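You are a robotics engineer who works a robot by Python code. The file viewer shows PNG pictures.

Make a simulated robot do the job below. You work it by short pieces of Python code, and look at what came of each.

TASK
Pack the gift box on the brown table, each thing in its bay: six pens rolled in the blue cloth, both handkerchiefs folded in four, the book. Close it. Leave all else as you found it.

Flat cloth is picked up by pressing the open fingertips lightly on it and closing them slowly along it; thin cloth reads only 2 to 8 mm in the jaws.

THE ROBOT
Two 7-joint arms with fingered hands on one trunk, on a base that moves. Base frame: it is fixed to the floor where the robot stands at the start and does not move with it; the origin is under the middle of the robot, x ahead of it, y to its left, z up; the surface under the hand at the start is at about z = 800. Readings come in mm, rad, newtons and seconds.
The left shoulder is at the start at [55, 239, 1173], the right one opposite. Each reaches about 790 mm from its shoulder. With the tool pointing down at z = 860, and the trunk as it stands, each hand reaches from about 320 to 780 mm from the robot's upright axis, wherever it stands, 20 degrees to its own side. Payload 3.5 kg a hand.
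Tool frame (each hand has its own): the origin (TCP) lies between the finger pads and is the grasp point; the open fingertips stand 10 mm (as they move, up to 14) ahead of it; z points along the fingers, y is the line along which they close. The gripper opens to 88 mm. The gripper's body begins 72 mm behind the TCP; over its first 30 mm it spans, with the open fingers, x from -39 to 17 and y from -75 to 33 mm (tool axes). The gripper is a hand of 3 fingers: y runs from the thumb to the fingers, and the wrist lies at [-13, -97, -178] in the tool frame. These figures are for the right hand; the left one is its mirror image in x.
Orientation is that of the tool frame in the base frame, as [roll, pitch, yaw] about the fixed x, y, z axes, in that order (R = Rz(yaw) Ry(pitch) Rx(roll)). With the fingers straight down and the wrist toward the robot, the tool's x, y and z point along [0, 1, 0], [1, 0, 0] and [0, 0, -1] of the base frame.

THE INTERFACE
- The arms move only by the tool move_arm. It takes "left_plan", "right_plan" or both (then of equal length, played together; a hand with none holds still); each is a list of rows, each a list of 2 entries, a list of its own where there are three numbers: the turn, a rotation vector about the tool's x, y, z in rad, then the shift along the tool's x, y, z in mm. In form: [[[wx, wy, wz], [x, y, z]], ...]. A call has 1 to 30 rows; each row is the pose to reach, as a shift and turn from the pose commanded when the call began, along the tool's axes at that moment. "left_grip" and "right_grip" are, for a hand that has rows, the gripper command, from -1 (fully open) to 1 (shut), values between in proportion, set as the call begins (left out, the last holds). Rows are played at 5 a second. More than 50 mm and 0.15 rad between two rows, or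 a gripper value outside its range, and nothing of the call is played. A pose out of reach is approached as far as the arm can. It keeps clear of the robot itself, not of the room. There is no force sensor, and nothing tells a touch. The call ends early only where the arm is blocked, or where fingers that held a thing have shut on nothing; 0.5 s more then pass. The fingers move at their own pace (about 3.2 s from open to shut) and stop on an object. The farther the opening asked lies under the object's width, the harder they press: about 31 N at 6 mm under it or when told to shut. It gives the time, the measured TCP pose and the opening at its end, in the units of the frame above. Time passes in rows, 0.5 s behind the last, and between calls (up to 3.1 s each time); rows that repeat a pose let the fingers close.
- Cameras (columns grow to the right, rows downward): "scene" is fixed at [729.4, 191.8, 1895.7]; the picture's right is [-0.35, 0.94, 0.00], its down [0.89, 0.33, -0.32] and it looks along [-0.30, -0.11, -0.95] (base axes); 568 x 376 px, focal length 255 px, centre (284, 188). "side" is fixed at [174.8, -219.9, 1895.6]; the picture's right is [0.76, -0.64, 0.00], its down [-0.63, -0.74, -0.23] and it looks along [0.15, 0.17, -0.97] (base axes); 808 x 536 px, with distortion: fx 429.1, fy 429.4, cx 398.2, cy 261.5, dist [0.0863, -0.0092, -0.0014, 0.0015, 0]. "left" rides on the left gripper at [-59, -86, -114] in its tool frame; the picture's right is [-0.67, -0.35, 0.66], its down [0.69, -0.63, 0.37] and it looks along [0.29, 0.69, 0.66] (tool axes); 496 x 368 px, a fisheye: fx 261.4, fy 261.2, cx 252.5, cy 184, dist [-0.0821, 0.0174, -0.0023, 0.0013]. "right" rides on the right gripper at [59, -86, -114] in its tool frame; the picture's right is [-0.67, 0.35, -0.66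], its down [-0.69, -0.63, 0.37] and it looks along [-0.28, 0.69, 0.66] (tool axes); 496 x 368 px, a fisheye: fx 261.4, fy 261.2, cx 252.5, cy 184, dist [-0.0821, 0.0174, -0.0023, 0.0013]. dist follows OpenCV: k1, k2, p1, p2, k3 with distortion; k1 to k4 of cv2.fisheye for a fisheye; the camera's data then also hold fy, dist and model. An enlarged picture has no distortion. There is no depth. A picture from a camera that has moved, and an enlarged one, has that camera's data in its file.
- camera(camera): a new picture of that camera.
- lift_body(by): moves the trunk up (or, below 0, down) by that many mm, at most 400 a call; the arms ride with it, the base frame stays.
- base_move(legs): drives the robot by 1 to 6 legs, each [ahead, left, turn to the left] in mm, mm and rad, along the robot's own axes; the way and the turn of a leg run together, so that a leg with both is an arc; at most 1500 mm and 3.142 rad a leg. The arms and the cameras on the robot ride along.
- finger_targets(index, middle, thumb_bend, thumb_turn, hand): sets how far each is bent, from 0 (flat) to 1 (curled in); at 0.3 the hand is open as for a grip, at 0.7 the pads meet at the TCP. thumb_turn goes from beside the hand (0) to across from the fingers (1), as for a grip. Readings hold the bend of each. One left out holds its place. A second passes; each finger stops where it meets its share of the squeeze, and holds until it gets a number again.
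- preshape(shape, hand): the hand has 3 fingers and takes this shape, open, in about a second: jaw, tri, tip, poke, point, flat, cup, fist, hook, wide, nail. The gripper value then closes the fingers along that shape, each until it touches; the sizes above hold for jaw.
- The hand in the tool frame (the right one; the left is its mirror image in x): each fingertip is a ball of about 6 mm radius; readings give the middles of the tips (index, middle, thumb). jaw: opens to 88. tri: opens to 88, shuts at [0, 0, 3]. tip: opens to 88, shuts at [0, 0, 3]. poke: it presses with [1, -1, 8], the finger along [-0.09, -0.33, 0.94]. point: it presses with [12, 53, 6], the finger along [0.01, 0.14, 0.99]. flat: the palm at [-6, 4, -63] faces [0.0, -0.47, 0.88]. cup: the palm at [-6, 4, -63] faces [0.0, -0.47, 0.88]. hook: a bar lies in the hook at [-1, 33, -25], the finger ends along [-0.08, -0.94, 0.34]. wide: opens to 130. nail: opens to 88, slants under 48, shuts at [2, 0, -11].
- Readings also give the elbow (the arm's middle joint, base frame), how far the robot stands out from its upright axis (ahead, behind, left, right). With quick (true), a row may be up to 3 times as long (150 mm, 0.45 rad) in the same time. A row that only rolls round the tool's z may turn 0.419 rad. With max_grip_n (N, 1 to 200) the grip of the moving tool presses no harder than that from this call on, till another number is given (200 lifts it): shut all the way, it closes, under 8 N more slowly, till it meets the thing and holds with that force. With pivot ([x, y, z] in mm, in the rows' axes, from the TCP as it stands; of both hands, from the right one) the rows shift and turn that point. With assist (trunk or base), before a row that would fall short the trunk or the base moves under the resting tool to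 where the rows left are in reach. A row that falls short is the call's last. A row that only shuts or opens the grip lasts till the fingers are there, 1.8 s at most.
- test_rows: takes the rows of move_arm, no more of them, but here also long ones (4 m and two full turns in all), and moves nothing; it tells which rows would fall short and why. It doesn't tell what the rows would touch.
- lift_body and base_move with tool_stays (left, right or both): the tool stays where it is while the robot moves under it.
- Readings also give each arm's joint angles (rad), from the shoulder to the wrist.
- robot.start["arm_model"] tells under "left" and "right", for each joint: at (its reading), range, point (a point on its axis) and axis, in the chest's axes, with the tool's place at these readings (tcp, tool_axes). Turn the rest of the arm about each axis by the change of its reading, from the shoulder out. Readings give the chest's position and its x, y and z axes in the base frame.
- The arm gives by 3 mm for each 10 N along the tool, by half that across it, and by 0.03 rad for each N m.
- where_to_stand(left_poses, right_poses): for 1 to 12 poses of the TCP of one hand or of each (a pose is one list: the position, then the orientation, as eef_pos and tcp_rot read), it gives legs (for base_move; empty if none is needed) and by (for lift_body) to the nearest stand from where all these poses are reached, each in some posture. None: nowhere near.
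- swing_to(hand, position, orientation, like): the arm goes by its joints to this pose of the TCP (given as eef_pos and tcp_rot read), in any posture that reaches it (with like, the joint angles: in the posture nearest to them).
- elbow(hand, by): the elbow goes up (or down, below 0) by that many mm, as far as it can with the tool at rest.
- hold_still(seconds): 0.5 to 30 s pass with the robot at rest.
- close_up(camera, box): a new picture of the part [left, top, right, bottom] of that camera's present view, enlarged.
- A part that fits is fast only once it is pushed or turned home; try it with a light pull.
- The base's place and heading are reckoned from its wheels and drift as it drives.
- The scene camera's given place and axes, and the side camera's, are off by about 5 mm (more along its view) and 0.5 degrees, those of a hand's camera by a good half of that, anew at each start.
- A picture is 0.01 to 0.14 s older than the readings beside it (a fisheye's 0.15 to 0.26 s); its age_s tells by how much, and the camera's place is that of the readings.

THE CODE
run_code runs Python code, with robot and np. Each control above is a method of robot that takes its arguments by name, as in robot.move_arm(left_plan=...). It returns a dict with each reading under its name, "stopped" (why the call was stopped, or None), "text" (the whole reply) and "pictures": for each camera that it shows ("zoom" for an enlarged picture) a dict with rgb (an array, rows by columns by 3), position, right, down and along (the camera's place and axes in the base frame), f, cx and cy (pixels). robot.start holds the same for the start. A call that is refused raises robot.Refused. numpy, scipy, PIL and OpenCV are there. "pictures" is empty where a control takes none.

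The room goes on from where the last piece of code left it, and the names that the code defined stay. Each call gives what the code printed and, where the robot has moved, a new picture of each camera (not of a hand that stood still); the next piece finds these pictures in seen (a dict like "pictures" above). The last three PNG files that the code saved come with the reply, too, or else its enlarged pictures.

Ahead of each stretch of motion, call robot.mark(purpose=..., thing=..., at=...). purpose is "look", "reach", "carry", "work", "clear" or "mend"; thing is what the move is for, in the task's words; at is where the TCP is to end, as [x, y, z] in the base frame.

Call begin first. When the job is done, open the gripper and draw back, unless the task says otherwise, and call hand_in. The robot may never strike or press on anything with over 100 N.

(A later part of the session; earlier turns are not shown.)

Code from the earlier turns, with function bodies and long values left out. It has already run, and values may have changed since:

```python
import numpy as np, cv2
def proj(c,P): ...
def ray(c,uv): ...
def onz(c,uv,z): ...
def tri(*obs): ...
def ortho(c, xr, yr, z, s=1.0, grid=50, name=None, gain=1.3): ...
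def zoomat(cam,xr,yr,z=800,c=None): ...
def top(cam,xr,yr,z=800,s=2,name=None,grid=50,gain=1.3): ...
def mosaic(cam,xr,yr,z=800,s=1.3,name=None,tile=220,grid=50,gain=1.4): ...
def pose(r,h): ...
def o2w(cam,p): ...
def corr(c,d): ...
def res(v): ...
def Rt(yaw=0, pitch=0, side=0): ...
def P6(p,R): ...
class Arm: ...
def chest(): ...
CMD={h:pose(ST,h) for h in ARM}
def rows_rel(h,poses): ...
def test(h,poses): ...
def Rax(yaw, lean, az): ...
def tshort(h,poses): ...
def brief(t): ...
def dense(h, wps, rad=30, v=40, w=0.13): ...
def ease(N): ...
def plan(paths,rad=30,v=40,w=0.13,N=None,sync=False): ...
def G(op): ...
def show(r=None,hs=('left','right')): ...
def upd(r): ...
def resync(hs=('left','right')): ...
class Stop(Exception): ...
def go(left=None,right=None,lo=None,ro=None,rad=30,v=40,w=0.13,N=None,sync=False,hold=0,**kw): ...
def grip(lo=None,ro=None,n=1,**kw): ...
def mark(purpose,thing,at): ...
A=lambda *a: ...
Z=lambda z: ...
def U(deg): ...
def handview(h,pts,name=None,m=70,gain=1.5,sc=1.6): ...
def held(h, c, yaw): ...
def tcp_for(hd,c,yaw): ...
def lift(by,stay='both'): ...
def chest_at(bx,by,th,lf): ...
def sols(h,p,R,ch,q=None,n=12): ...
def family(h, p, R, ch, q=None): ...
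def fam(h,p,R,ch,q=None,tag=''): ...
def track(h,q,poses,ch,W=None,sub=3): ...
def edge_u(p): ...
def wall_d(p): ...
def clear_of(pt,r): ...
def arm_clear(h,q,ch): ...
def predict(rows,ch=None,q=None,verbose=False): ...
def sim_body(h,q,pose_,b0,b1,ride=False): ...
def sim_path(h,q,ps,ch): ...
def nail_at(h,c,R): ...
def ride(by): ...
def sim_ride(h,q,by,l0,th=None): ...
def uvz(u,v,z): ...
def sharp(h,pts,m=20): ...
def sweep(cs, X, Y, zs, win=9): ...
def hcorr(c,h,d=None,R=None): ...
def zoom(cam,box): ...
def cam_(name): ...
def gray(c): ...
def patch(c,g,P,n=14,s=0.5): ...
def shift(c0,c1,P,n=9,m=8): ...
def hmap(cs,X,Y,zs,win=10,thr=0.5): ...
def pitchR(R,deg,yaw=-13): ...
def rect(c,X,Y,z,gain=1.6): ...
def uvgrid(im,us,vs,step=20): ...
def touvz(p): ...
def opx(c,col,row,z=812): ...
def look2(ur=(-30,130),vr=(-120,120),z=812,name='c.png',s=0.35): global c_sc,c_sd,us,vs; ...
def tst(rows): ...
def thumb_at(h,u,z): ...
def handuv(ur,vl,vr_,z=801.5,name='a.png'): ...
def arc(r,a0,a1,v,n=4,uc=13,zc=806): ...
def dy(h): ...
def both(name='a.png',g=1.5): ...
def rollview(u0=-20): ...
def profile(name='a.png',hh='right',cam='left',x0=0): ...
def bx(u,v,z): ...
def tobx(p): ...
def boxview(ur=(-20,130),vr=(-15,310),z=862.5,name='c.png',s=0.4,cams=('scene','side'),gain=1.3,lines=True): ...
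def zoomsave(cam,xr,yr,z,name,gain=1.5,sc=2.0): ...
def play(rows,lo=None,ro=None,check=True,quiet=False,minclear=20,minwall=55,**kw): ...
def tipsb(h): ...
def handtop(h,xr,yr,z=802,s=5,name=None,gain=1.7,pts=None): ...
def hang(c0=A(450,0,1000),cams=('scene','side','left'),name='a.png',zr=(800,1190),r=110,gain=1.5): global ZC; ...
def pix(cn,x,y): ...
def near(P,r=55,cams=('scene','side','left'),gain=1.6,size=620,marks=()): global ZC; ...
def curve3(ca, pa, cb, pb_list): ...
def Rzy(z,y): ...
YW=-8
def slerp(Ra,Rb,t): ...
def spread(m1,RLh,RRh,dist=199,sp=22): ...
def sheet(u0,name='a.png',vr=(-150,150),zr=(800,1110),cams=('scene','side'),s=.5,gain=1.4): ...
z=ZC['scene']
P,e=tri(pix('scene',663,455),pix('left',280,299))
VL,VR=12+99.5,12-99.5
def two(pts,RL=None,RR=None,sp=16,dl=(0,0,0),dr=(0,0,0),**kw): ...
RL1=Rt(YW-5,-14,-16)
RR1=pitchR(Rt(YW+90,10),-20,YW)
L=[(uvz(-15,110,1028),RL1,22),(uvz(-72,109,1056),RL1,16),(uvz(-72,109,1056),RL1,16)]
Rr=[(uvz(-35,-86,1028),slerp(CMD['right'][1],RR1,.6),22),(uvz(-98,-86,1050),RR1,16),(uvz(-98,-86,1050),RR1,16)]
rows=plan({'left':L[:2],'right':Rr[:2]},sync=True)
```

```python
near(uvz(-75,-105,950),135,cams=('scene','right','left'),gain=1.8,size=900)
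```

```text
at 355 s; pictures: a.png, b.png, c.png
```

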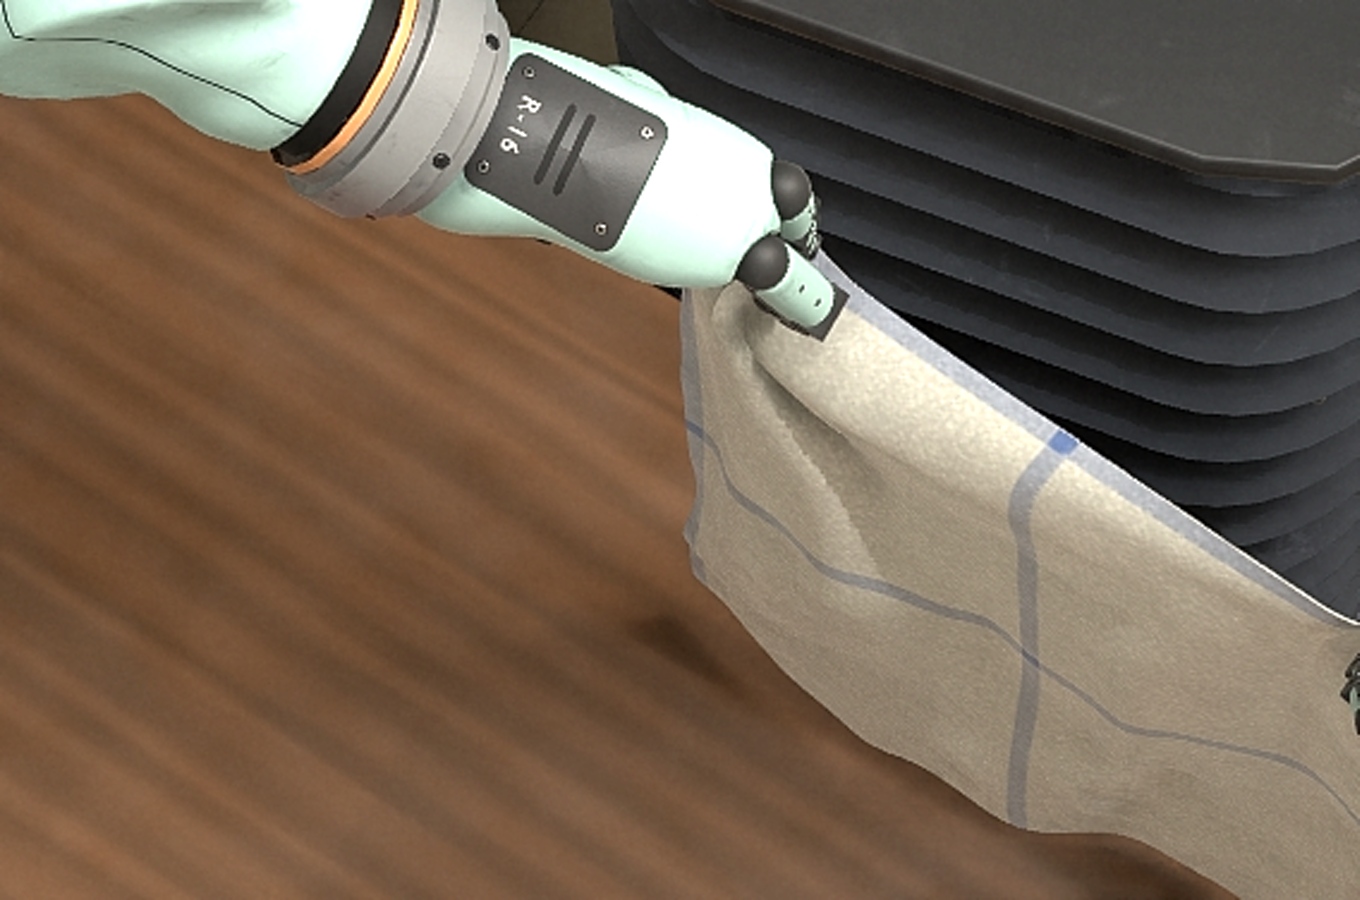

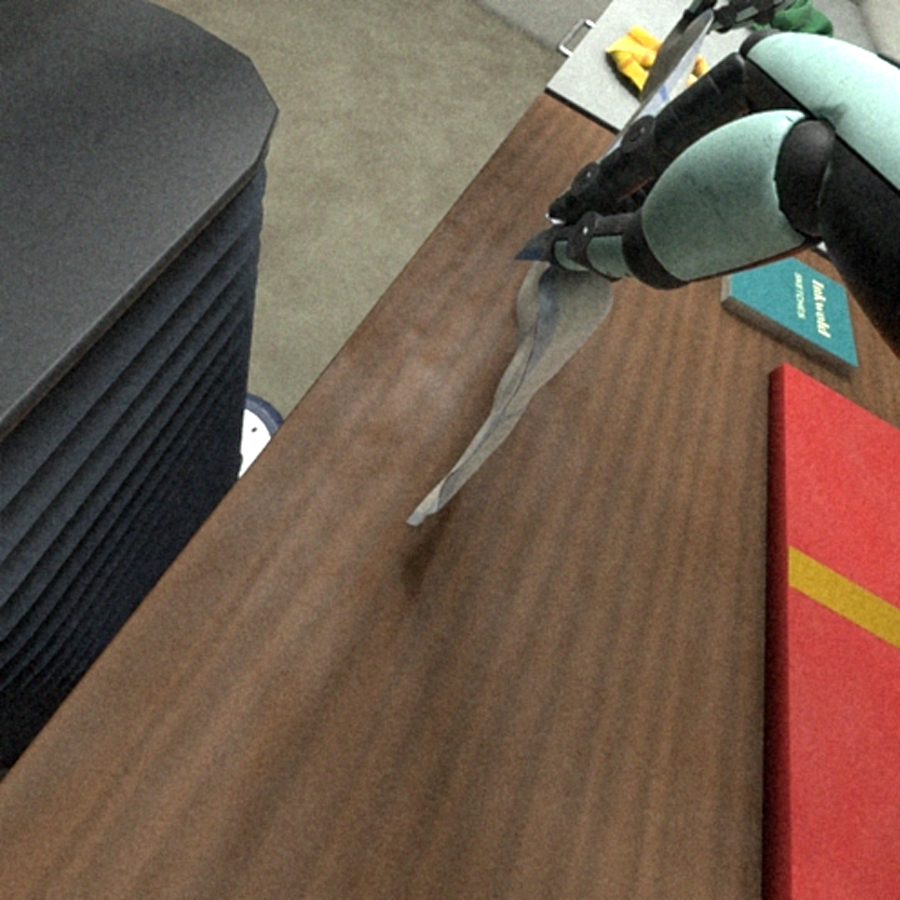

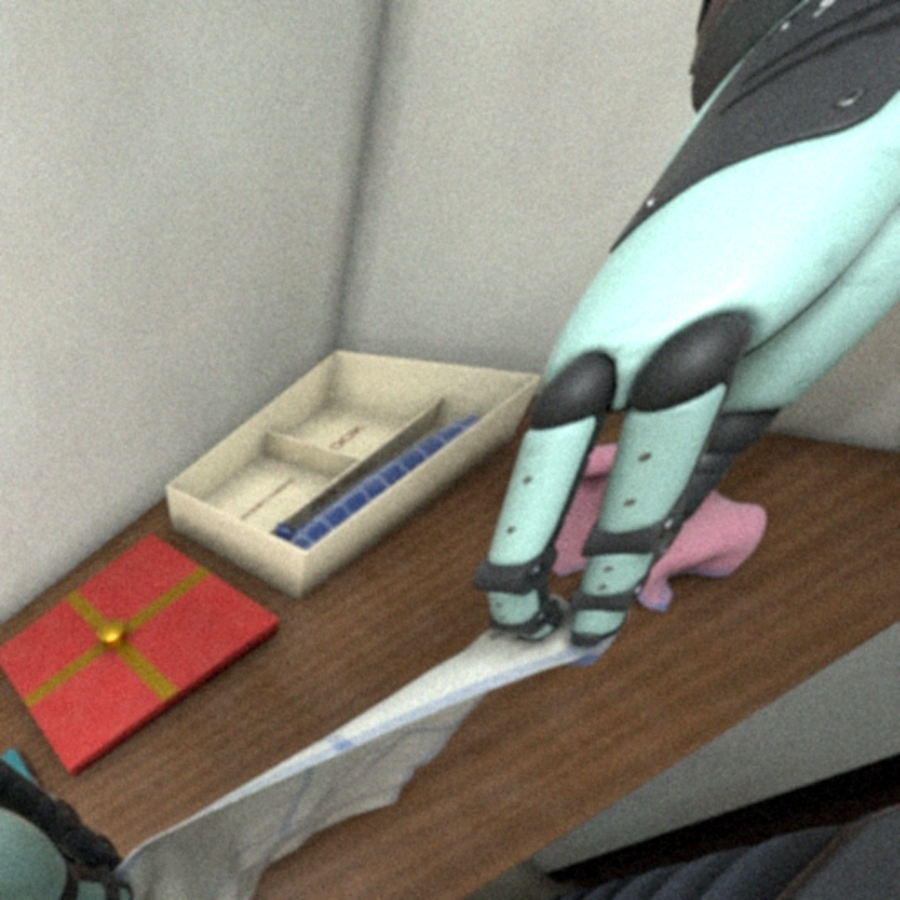

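```python
for nm,o in [('BR',[('scene',694,575),('right',408,521),('left',396,803)]),('midR',[('scene',688,427),('left',449,740)]),('topmid',[('scene',1064,440),('left',343,744),('right',663,94)]),('botmid',[('scene',1017,828),('left',283,851)]),('centre',[('scene',1031,657),('left',311,775)])]:
    P,e=tri(*[pix(*a) for a in o]); print(nm,touvz(P).round(0),e)
```

```text
BR [ -90. -114.  822.] [5.4, 3.4, 2.6]
midR [ -91. -116.  923.] [2.0, 2.0]
topmid [ -87.    5. 1054.] [1.5, 1.3, 1.9]
botmid [-65.  -0. 825.] [12.7, 12.7]
centre [-64.   1. 980.] [14.4, 14.4]
at 355 s; pictures: none, as the robot has not moved
```

```python
mark('work','white handkerchief',uvz(30,110,985))
L=[(uvz(-64,109,1047),None,10),(uvz(-25,110,1017),None,12),(uvz(28,110,985),None,14)]
Rr=[(uvz(-90,-85,1027),None,10),(uvz(-50,-85,997),None,12),(uvz(6,-86,967),None,14)]
go(left=L,right=Rr,sync=True,rad=15)
print(dy('left'),dy('right'))
look2((-110,90),(-160,160),z=802,s=0.45); both(g=1.6)
```

```text
left p [472.6 174.7 984.7] err [-0.4 -0.3 -0.3] rot 0.004 open 0.0 elbow [253.0, 461.0, 1103.0] q [0.92, 1.08, -0.63, 1.99, 1.76, -1.63, 1.36] 
    tips [[473.4, 169.3, 982.1], [472.1, 182.4, 978.7], [467.8, 175.7, 981.5]]
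right p [424.  -15.8 966.9] err [ 0.   0.2 -0.1] rot 0.002 open 0.0 elbow [301.0, -377.0, 1063.0] q [1.05, 0.72, -0.83, 1.72, 2.14, -1.32, 0.04] 
    tips [[418.4, -14.2, 965.8], [431.3, -14.1, 960.9], [422.3, -21.3, 963.6]]
t 357.9 stopped None chest [5.6, 0.2, 1176.8]
(np.float64(4.9), np.float64(13.2)) (np.float64(7.4), np.float64(13.7))
at 358 s; pictures: scene, right, left, side, c.png, a.png
```

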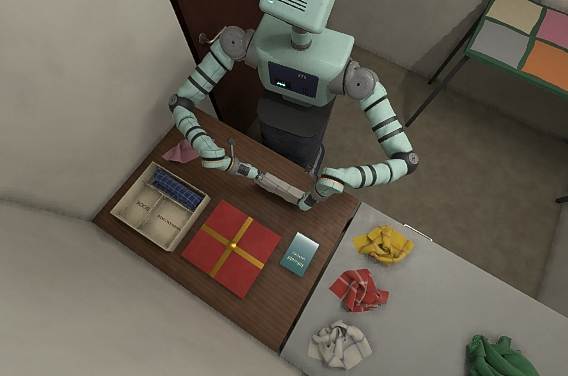

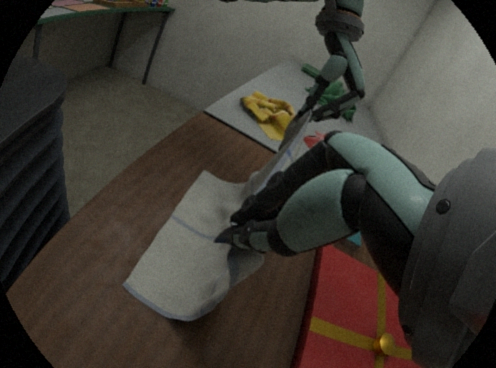

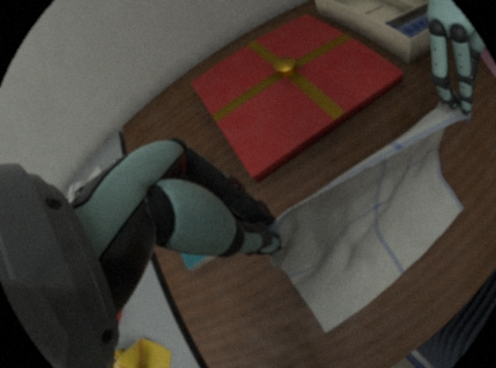

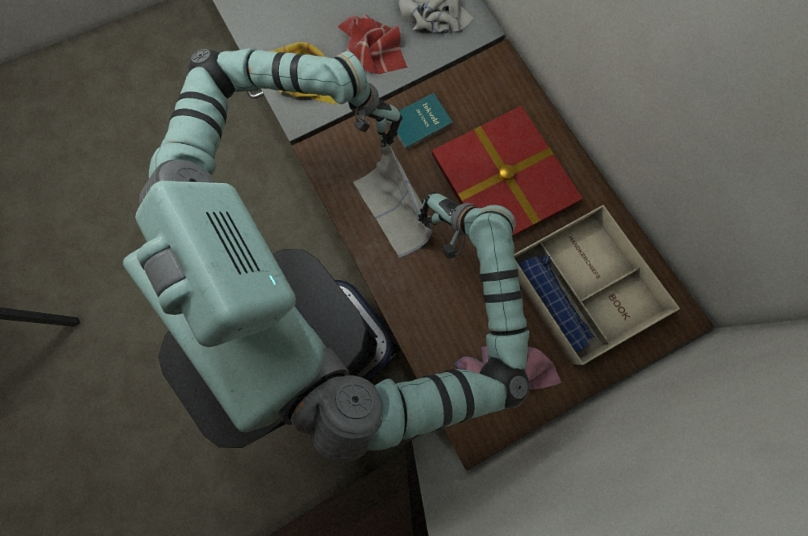

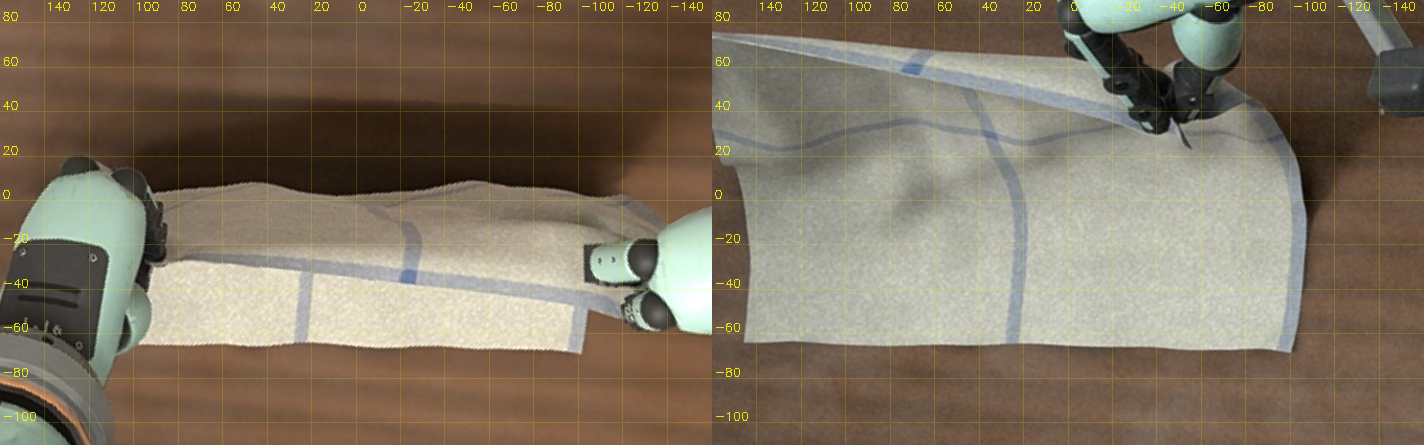

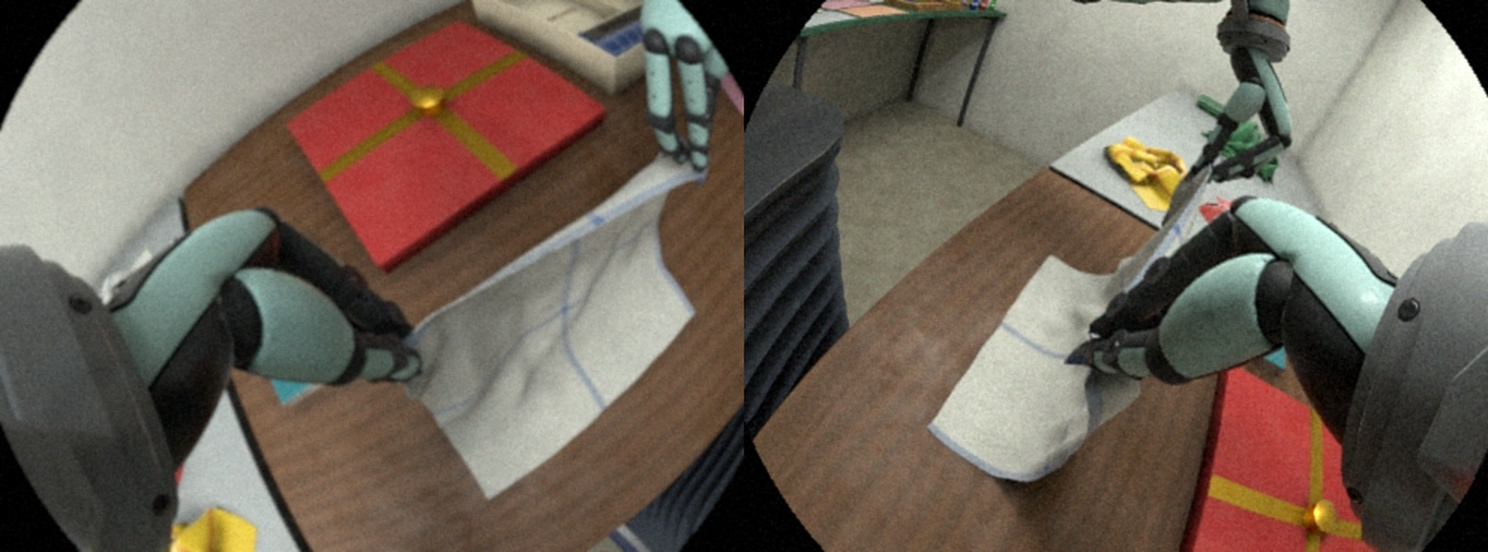

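```python
mark('work','white handkerchief',uvz(-50,131,815))
RL2=Rt(YW,15,-12); RR2=Rt(YW+90,8)
Rl0=CMD['left'][1]; Rr0=CMD['right'][1]
L=[(uvz(66,126,935),Rl0,16),(uvz(72,131,912),slerp(Rl0,RL2,.2),12),(uvz(40,131,908),slerp(Rl0,RL2,.5),14),(uvz(0,131,892),slerp(Rl0,RL2,.8),16),(uvz(-32,131,862),RL2,14)]
Rr=[(uvz(50,-70,920),Rr0,16),(uvz(60,-65,902),slerp(Rr0,RR2,.2),12),(uvz(32,-66,900),slerp(Rr0,RR2,.5),14),(uvz(-4,-66,886),slerp(Rr0,RR2,.8),16),(uvz(-34,-66,860),RR2,14)]
rows=plan({'left':L,'right':Rr},sync=True,rad=20); print(len(rows['left']),tst(rows)); predict(rows,verbose=True)
go(left=L,right=Rr,sync=True,rad=20)
print(dy('left'),dy('right'))
look2((-100,100),(-130,180),z=803,s=0.42); both(g=1.6)
```

```text
16 OK
left table/wall clearance [150. 788.] end elbow [ 89. 480. 990.] q [ 0.12  0.97 -0.46  2.3   0.58 -1.06  1.24] max err 0.3
right table/wall clearance [144. 151.] end elbow [ 261. -371.  997.] q [ 0.83  0.64 -0.95  1.93  1.45 -1.12  0.04] max err 0.4
left p [416.5 203.9 862.3] err [-0.  -0.3  0.3] rot 0.005 open 0.0 elbow [86.0, 478.0, 989.0] q [0.11, 0.96, -0.45, 2.3, 0.58, -1.04, 1.22] 
    tips [[418.8, 198.6, 860.6], [418.3, 211.7, 856.9], [412.4, 205.3, 857.1]]
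right p [387.2   9.9 859.1] err [ 0.1  0.5 -0.9] rot 0.003 open 0.0 elbow [258.0, -369.0, 993.0] q [0.81, 0.63, -0.94, 1.92, 1.44, -1.13, 0.04] 
    tips [[382.3, 11.3, 856.1], [396.1, 11.2, 855.7], [386.7, 4.1, 855.9]]
t 361.8 stopped None chest [4.7, 0.4, 1177.5]
(np.float64(6.4), np.float64(13.2)) (np.float64(7.4), np.float64(13.7))
at 362 s; pictures: scene, right, left, side, c.png, a.png
```

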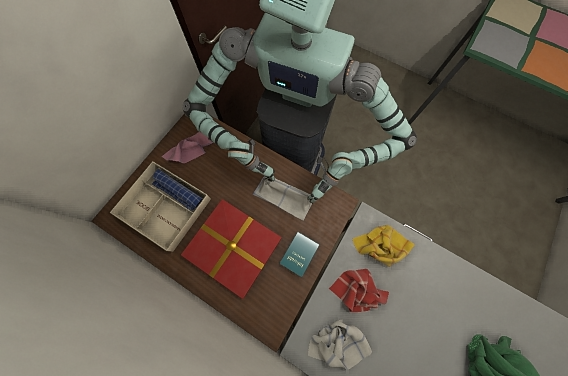

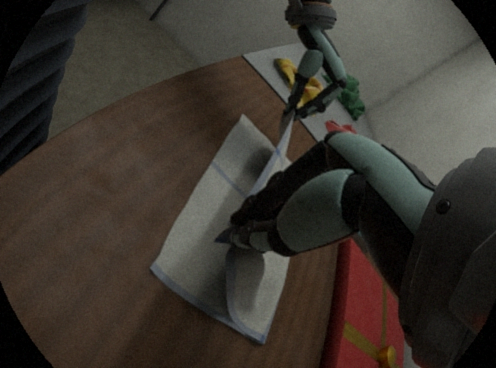

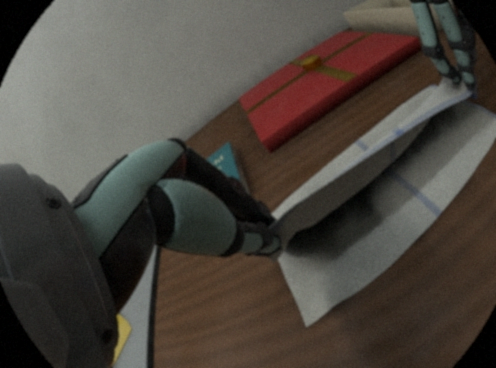

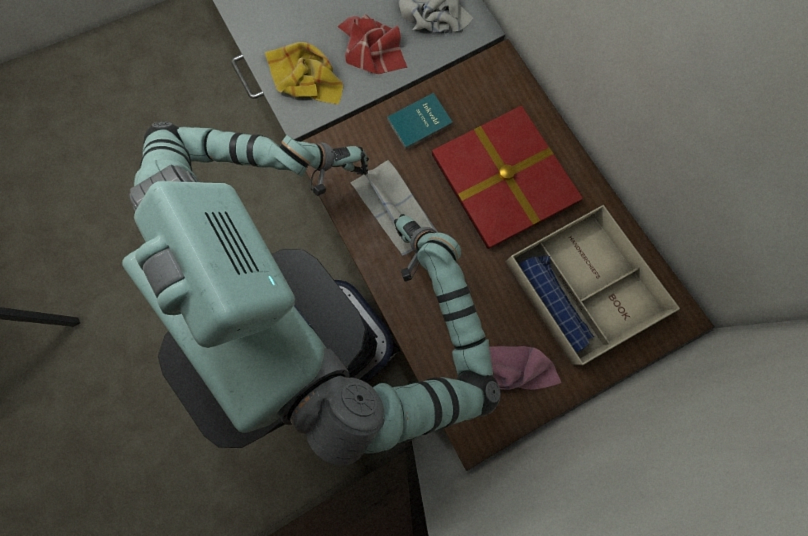

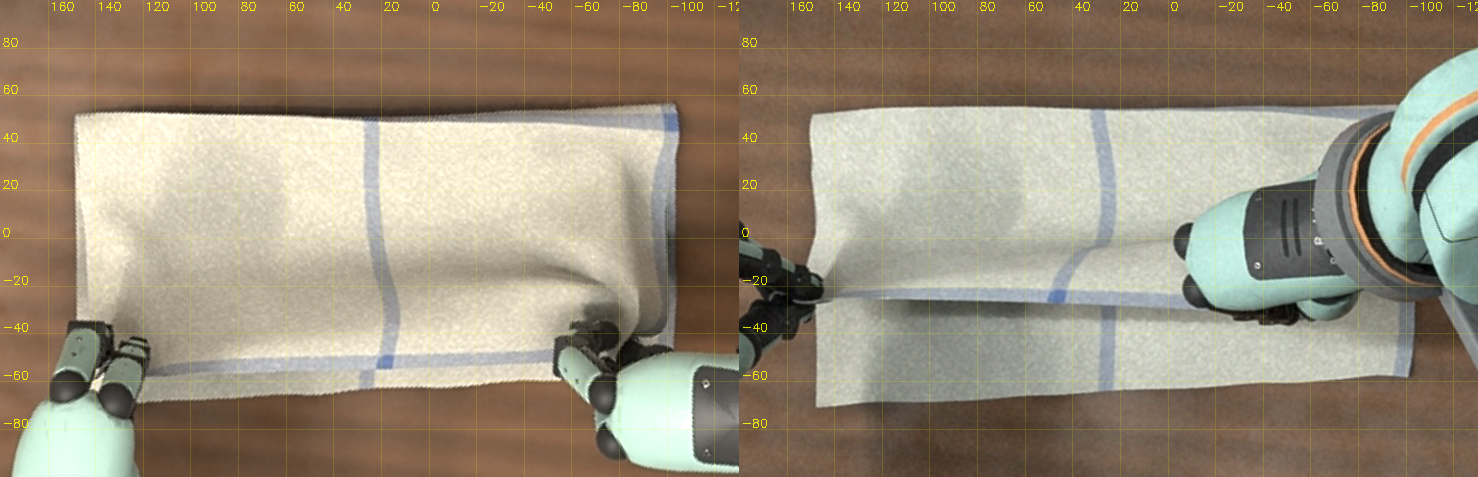

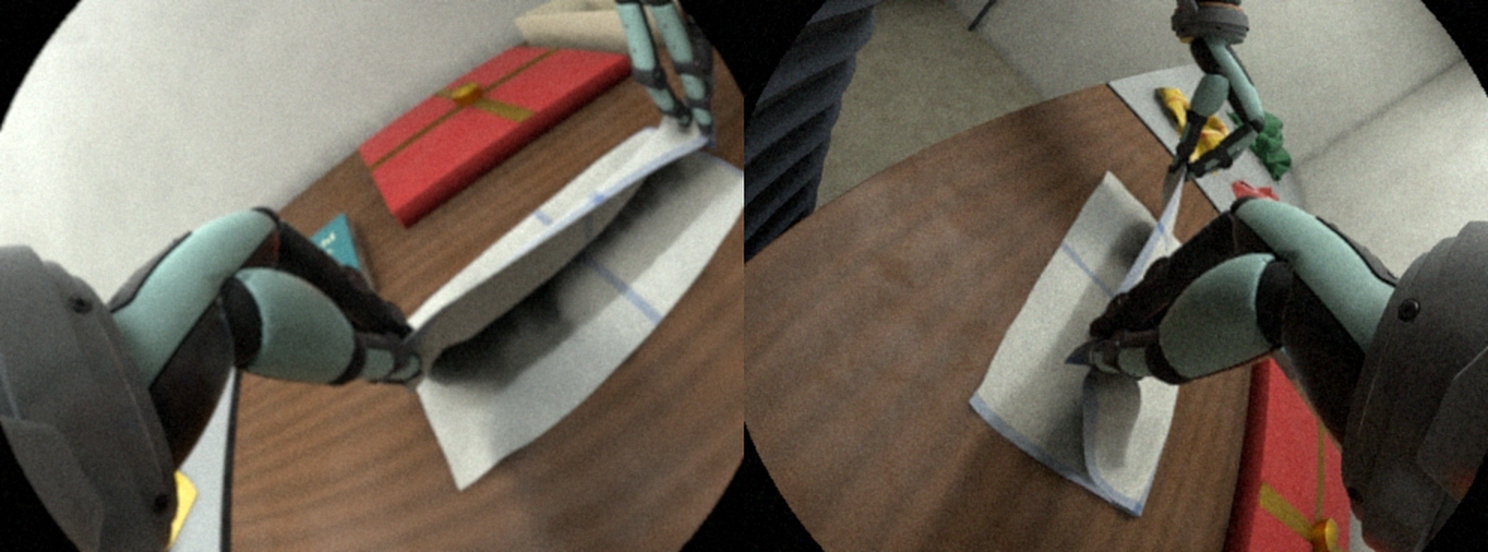

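```python
RL3=Rt(YW+2,22,-10); RR3=Rt(YW+92.5,3)
L=[(uvz(-50,132,835),RL3,11),(uvz(-57,132,815),RL3,6)]
Rr=[(uvz(-46,-66,835),RR3,11),(uvz(-51,-66,813.5),RR3,6)]
go(left=L,right=Rr,sync=True,rad=15)
mark('clear','white handkerchief',uvz(-55,-85,860))
go(left=[(uvz(-62,132,818),None,2)],right=[(uvz(-51,-78,813.5),None,2.5)],lo=15,ro=28,N=6,quiet=True,max_grip_n=12)
go(left=[(uvz(-76,140,836),None,10),(uvz(-70,165,875),Rt(YW-10,10,-12),16)],right=[(uvz(-52,-80,835),None,10),(uvz(-40,-85,865),None,16)],sync=True)
look2((-100,100),(-130,180),z=803,s=0.42); both(g=1.6)
```

```text
left p [391.5 209.3 815.2] err [-0.4  0.7  0.2] rot 0.004 open 0.0 elbow [19.0, 450.0, 956.0] q [-0.11, 0.81, -0.45, 2.24, 0.14, -0.82, 1.18] 
    tips [[394.3, 204.2, 813.7], [393.5, 217.3, 810.2], [388.0, 210.6, 809.5]]
right p [370.4  11.9 813.2] err [ 0.1  0.2 -0.3] rot 0.004 open 0.0 elbow [253.0, -357.0, 980.0] q [0.79, 0.58, -1.02, 1.86, 1.38, -1.14, 0.0] 
    tips [[365.4, 12.8, 810.1], [379.2, 13.4, 809.6], [370.1, 5.8, 810.5]]
t 364.3 stopped None chest [4.3, 0.4, 1177.5]
left p [383.5 242.9 874.8] err [-0.1 -0.2 -0.2] rot 0.003 open 14.8 elbow [83.0, 529.0, 1089.0] q [0.08, 1.34, -0.45, 2.33, 0.8, -0.74, 1.08] 
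    tips [[395.3, 232.9, 875.5], [400.0, 245.6, 872.5], [371.2, 246.7, 869.2]]
right p [378.8  -8.4 864.3] err [ 0.2  0.2 -0.7] rot 0.003 open 26.5 elbow [268.0, -379.0, 1012.0] q [0.87, 0.68, -0.98, 1.96, 1.5, -1.2, 0.07] 
    tips [[375.9, 13.0, 862.5], [390.6, 10.7, 861.5], [377.4, -27.0, 859.4]]
t 367.9 stopped None chest [4.7, 0.5, 1177.5]
at 368 s; pictures: scene, right, left, side, c.png, a.png
```

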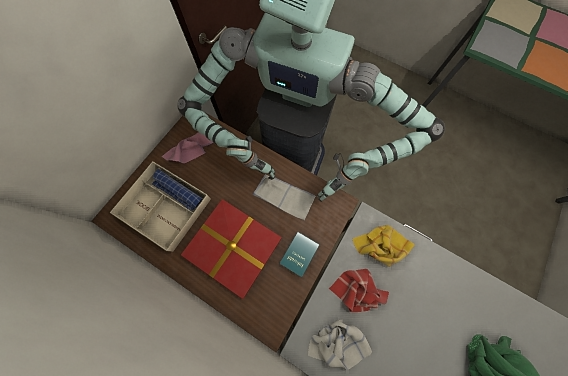

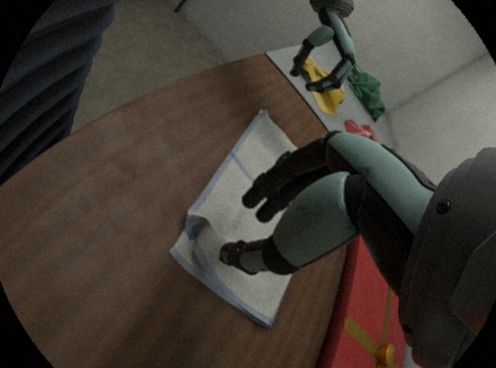

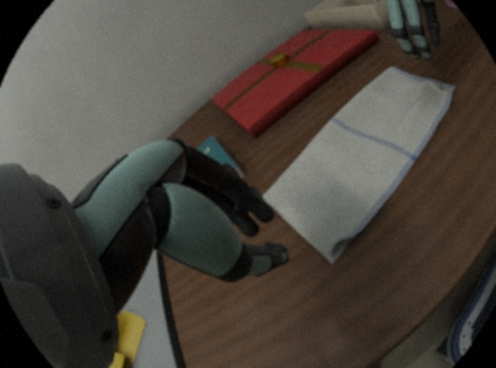

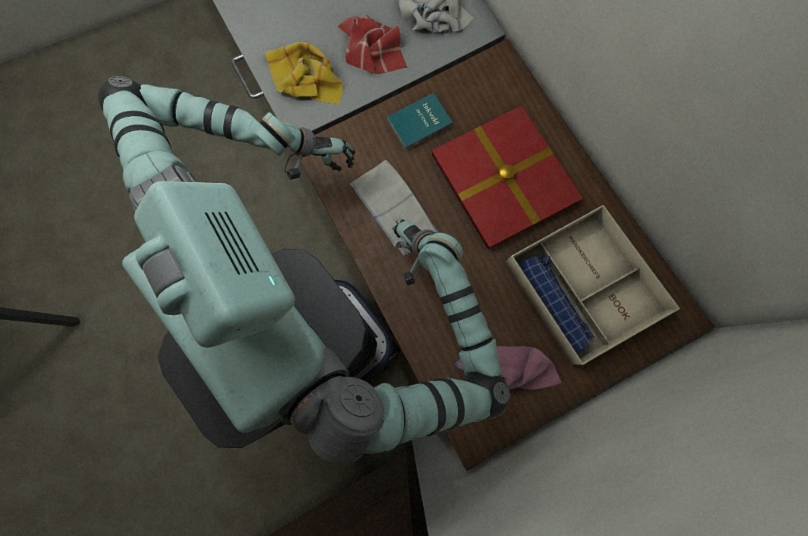

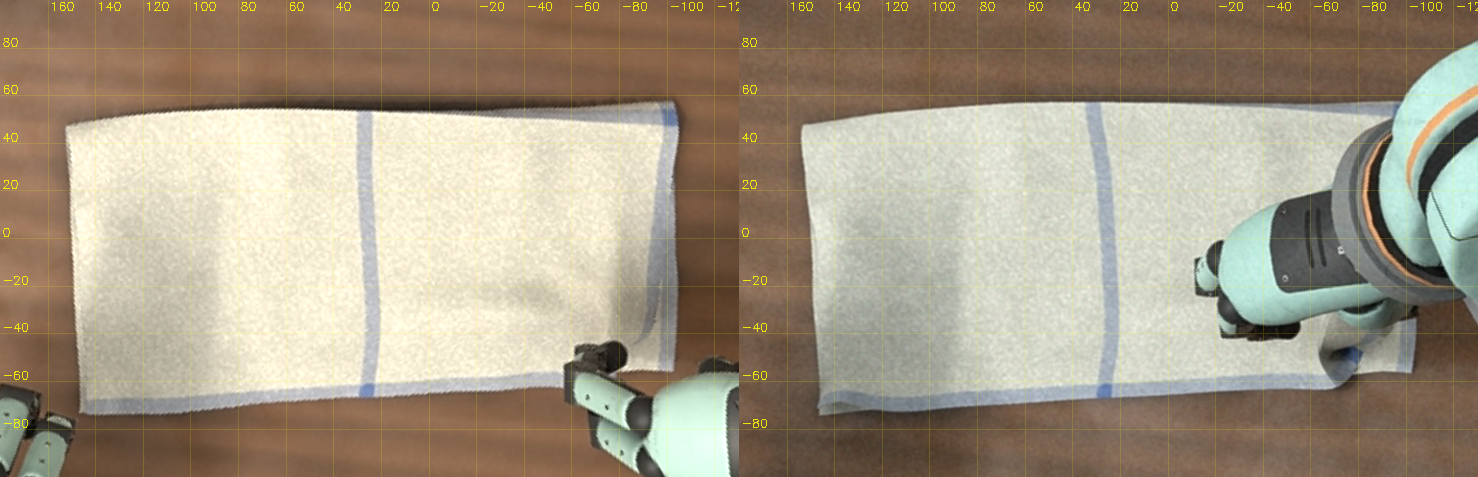

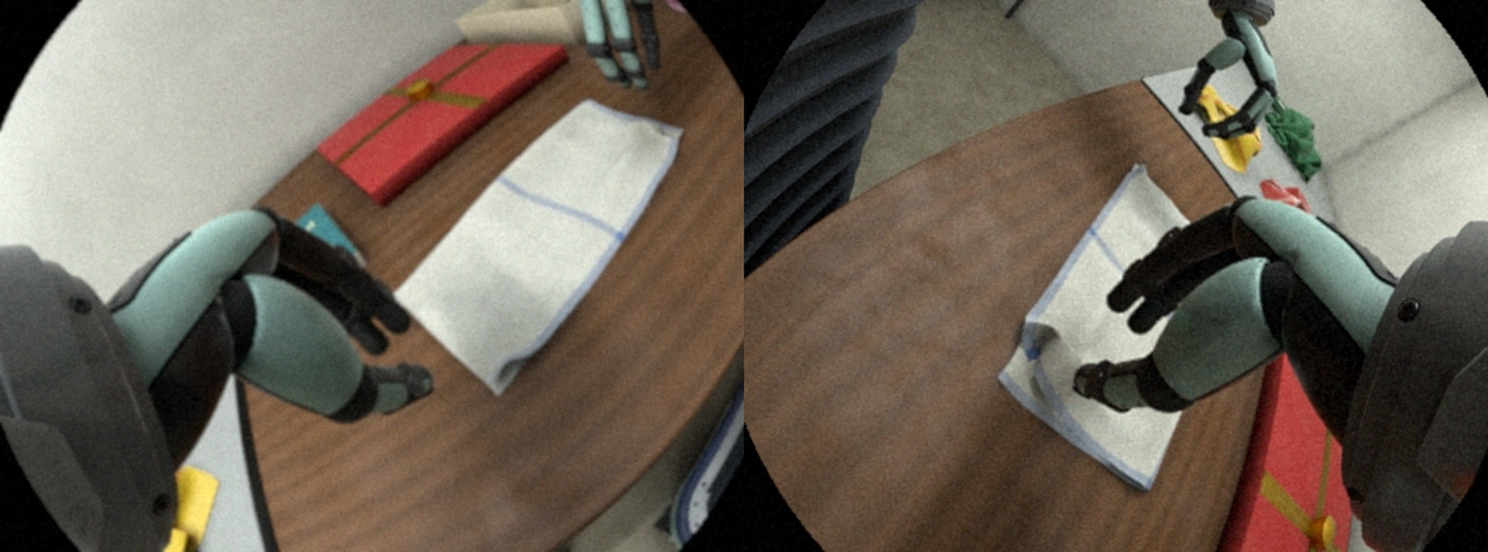

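```python
near(uvz(-45,-80,808),35,cams=('right','side','left'),gain=1.7,size=640)
```

```text
at 368 s; pictures: a.png, b.png, c.png
```

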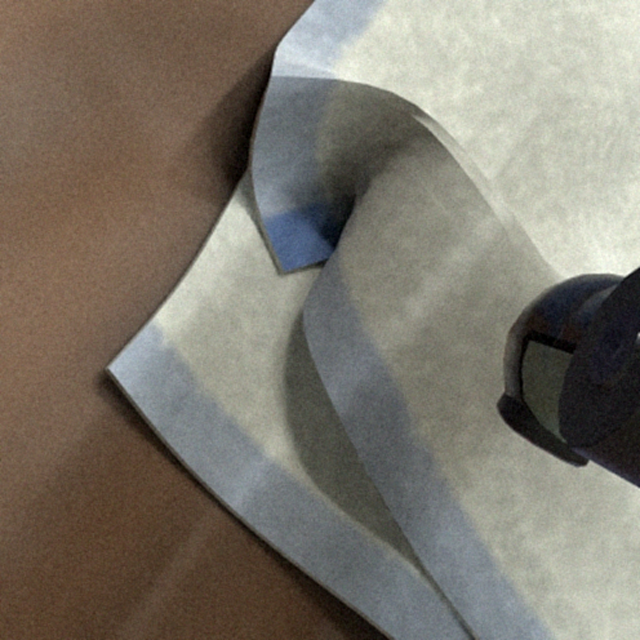

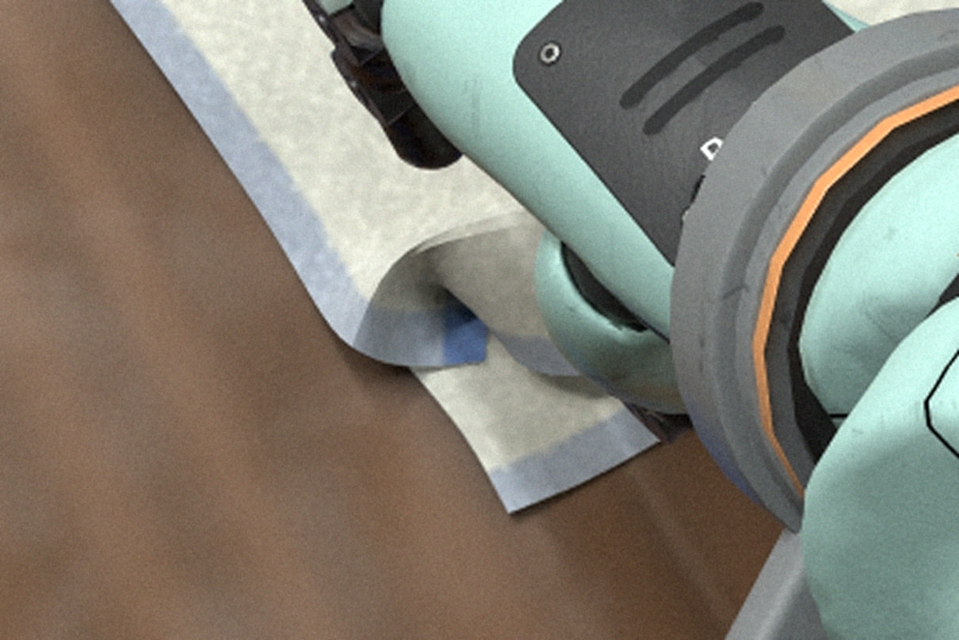

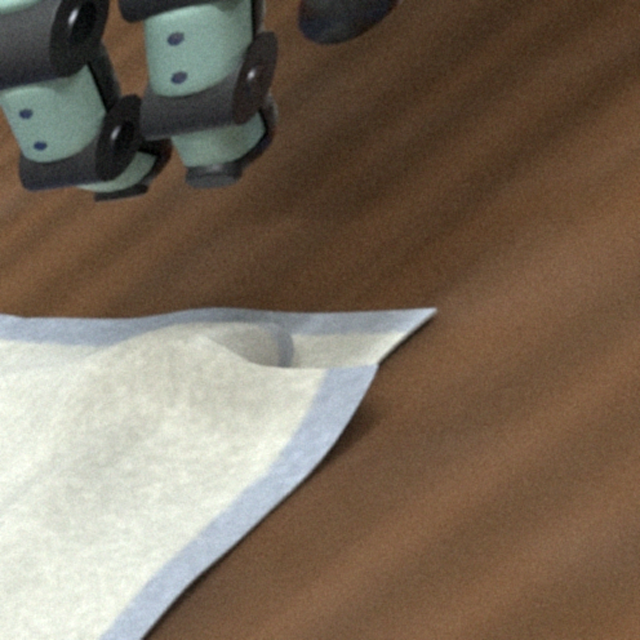

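```python
for nm,o in [('corner',[('right',283,273),('side',487,360)]),('crest hem',[('right',271,76),('side',353,346),('left',377,367)]),('botcorner',[('right',107,370),('side',510,513),('left',436,310)]),('crest mid',[('right',420,118),('side',440,238),('left',205,337)]),('bluesq in',[('right',350,205),('side',450,310)])]:
    P,e=tri(*[pix(*a) for a in o]); print(nm,touvz(P).round(1),e)
```

```text
corner [-49.5 -82.2 805. ] [2.1, 2.1]
crest hem [-65.6 -72.8 814.3] [1.8, 2.2, 0.6]
botcorner [ -58.3 -101.8  804.1] [1.8, 2.3, 0.6]
crest mid [-48.1 -67.9 823. ] [5.9, 1.9, 4.6]
bluesq in [-50.5 -75.3 811.9] [1.4, 1.4]
at 368 s; pictures: none, as the robot has not moved
```

```python
Rf=Rt(YW+82,1); yd=U(YW+82)
p0=uvz(-51,-64.5,809.6)
mark('mend','white handkerchief',p0)
go(right=[(p0+Z(26),Rf,14),(p0,Rf,8)],ro=16,quiet=True,rad=10)
print([touvz(t).round(1) for t in tipsb('right')])
go(right=[(p0-yd*10,Rf,3)],ro=37,N=4,hold=1)
print([touvz(t).round(1) for t in tipsb('right')])
go(right=[(p0-yd*10+Z(18),Rf,9),(uvz(-35,-45,850),Rt(YW+88,1),16)],quiet=True)
near(uvz(-45,-80,808),35,cams=('right','side'),gain=1.7,size=560)
look2((-100,100),(-130,180),z=803,s=0.42)
```

```text
[array([-54.4, -49.5, 807.8]), array([-40.1, -52.9, 808.4]), array([-53.8, -78.8, 808.3])]
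right p [367.6   4.4 809.9] err [-0.2  0.8  0.3] rot 0.004 open 26.1 elbow [243.0, -361.9, 973.0] q [0.75, 0.59, -1.03, 1.93, 1.19, -1.18, 0.29] 
    tips [[367.7, 22.2, 806.8], [381.6, 23.1, 807.8], [364.2, -6.4, 808.2]]
t 371.4 stopped None chest [4.5, 0.6, 1177.4]
[array([-55. , -56. , 806.8]), array([-41.4, -53.2, 807.8]), array([-54.5, -84.9, 808.2])]
at 373 s; pictures: scene, right, side, a.png, b.png, c.png
```

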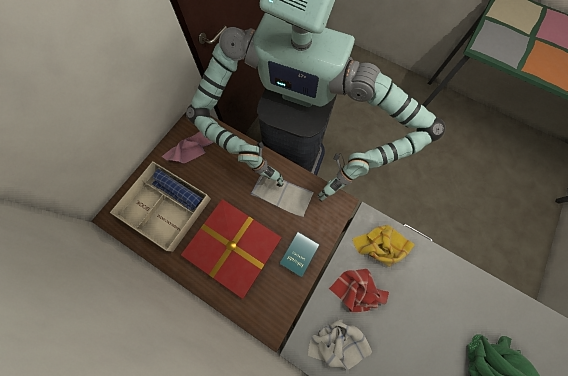

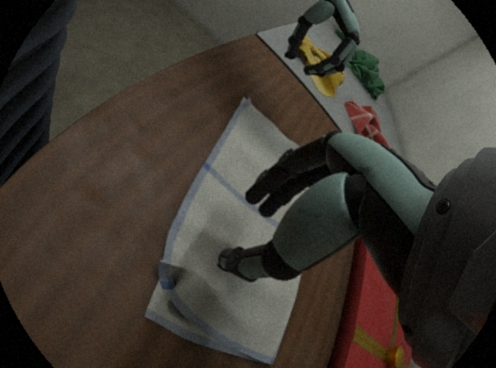

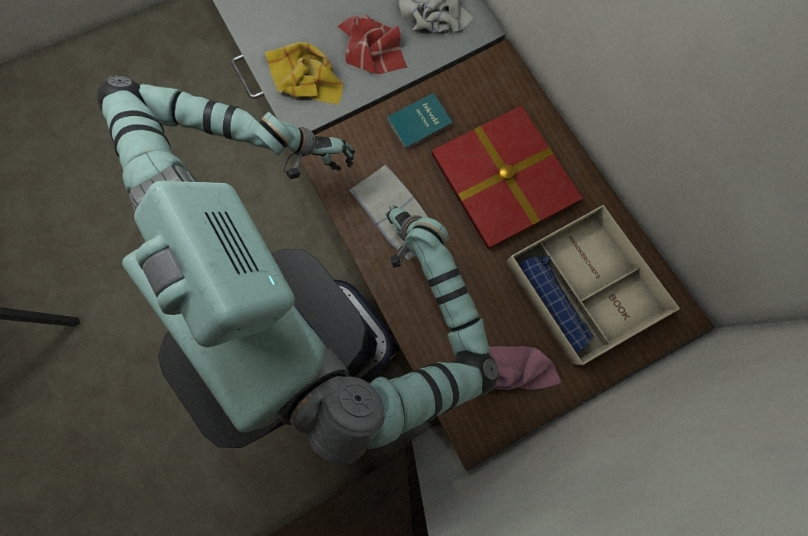

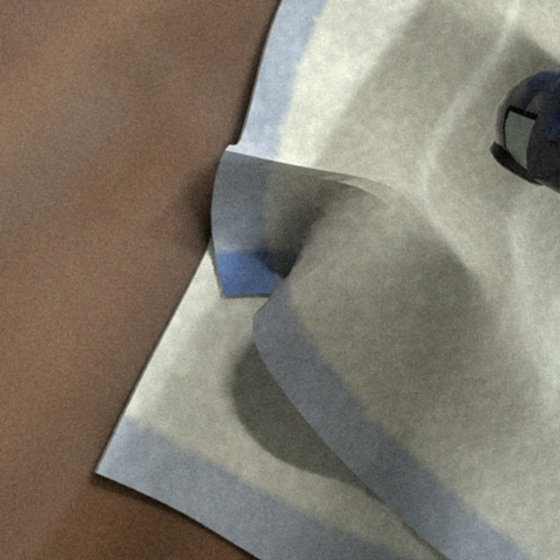

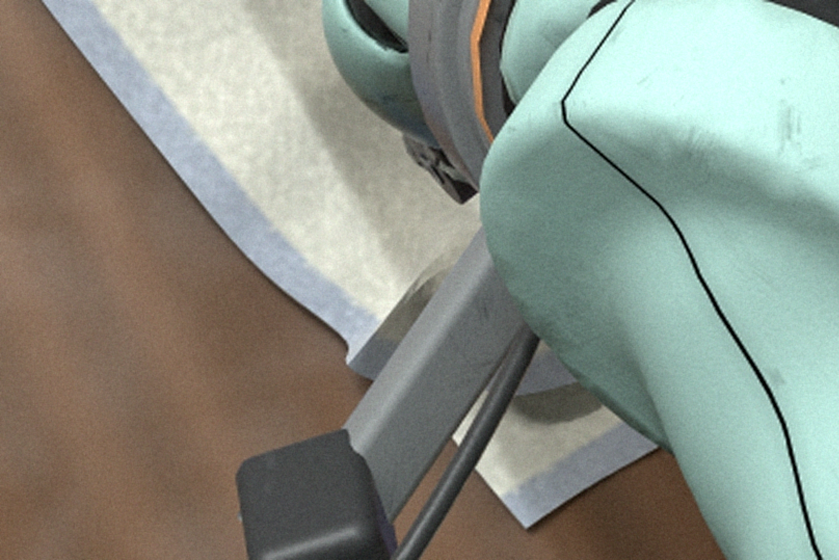

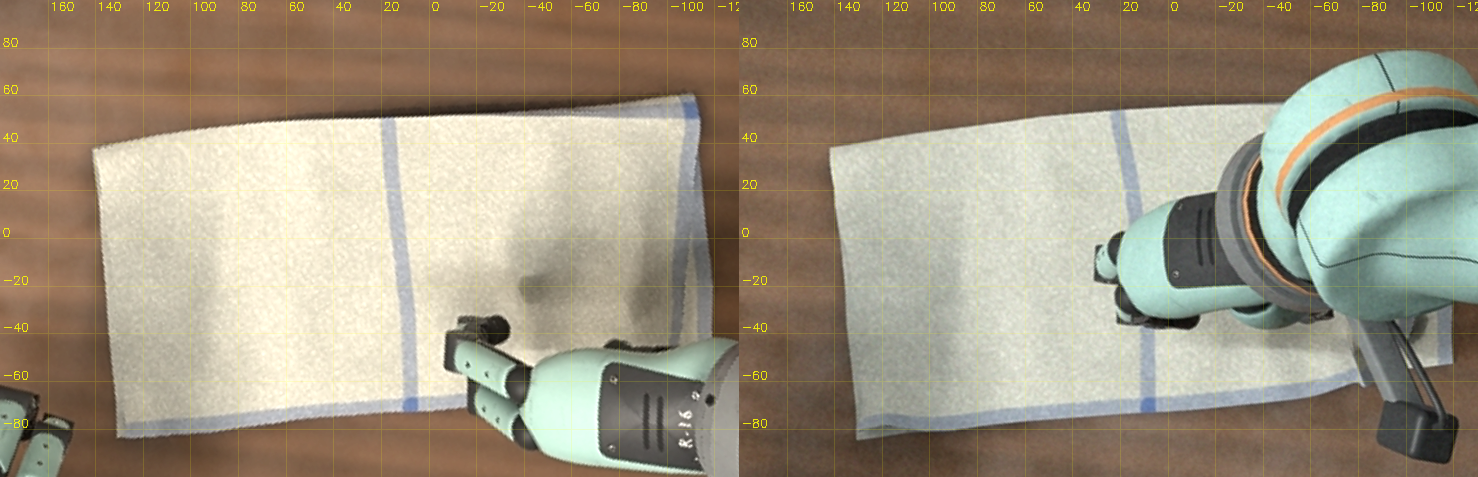

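```python
BN=A(555.4,-205.5,0)
# re-measure the box after the nudge
cs=zoomat('scene',(480,840),(-570,-190),862); cd=zoomat('side',(480,840),(-570,-190),862)
boxview(ur=(-15,285),vr=(-15,310),z=862.5,s=0.42,name='a.png')
for uu,zz,pit in[(245,925,25),(245,925,15),(130,817,0)]:
    Pp=[(A(430,60,960),Rt(87,0),45),(A(560,-170,985),Rt(30,10),48),(bx(uu,88,965),Rt(-10.5,pit),48),(bx(uu,88,zz),Rt(-10.5,pit),48)]
    rows=plan({'right':Pp},w=0.149); print(len(rows['right']),tst(rows)); predict(rows,verbose=True)
```

```text
18 OK
right table/wall clearance [160.  81.] end elbow [ 332. -324. 1085.] q [ 1.19  0.56 -0.67  0.56  0.58 -0.56  0.78] max err 0.3
18  18: the arm is stretched; short by 20.0 mm and 0.0 rad; the last pose is in reach with the trunk moved by -100.0 mm
right table/wall clearance [160.  82.] end elbow [ 357. -271. 1131.] q [ 1.4   0.44 -0.74  0.13  1.05 -0.57  0.34] max err 8.2
19 OK
right table/wall clearance [142.  80.] end elbow [ 294. -375. 1049.] q [ 1.    0.7  -0.82  0.95  1.   -1.03  0.94] max err 0.4
at 373 s; pictures: scene, side, a.png
```

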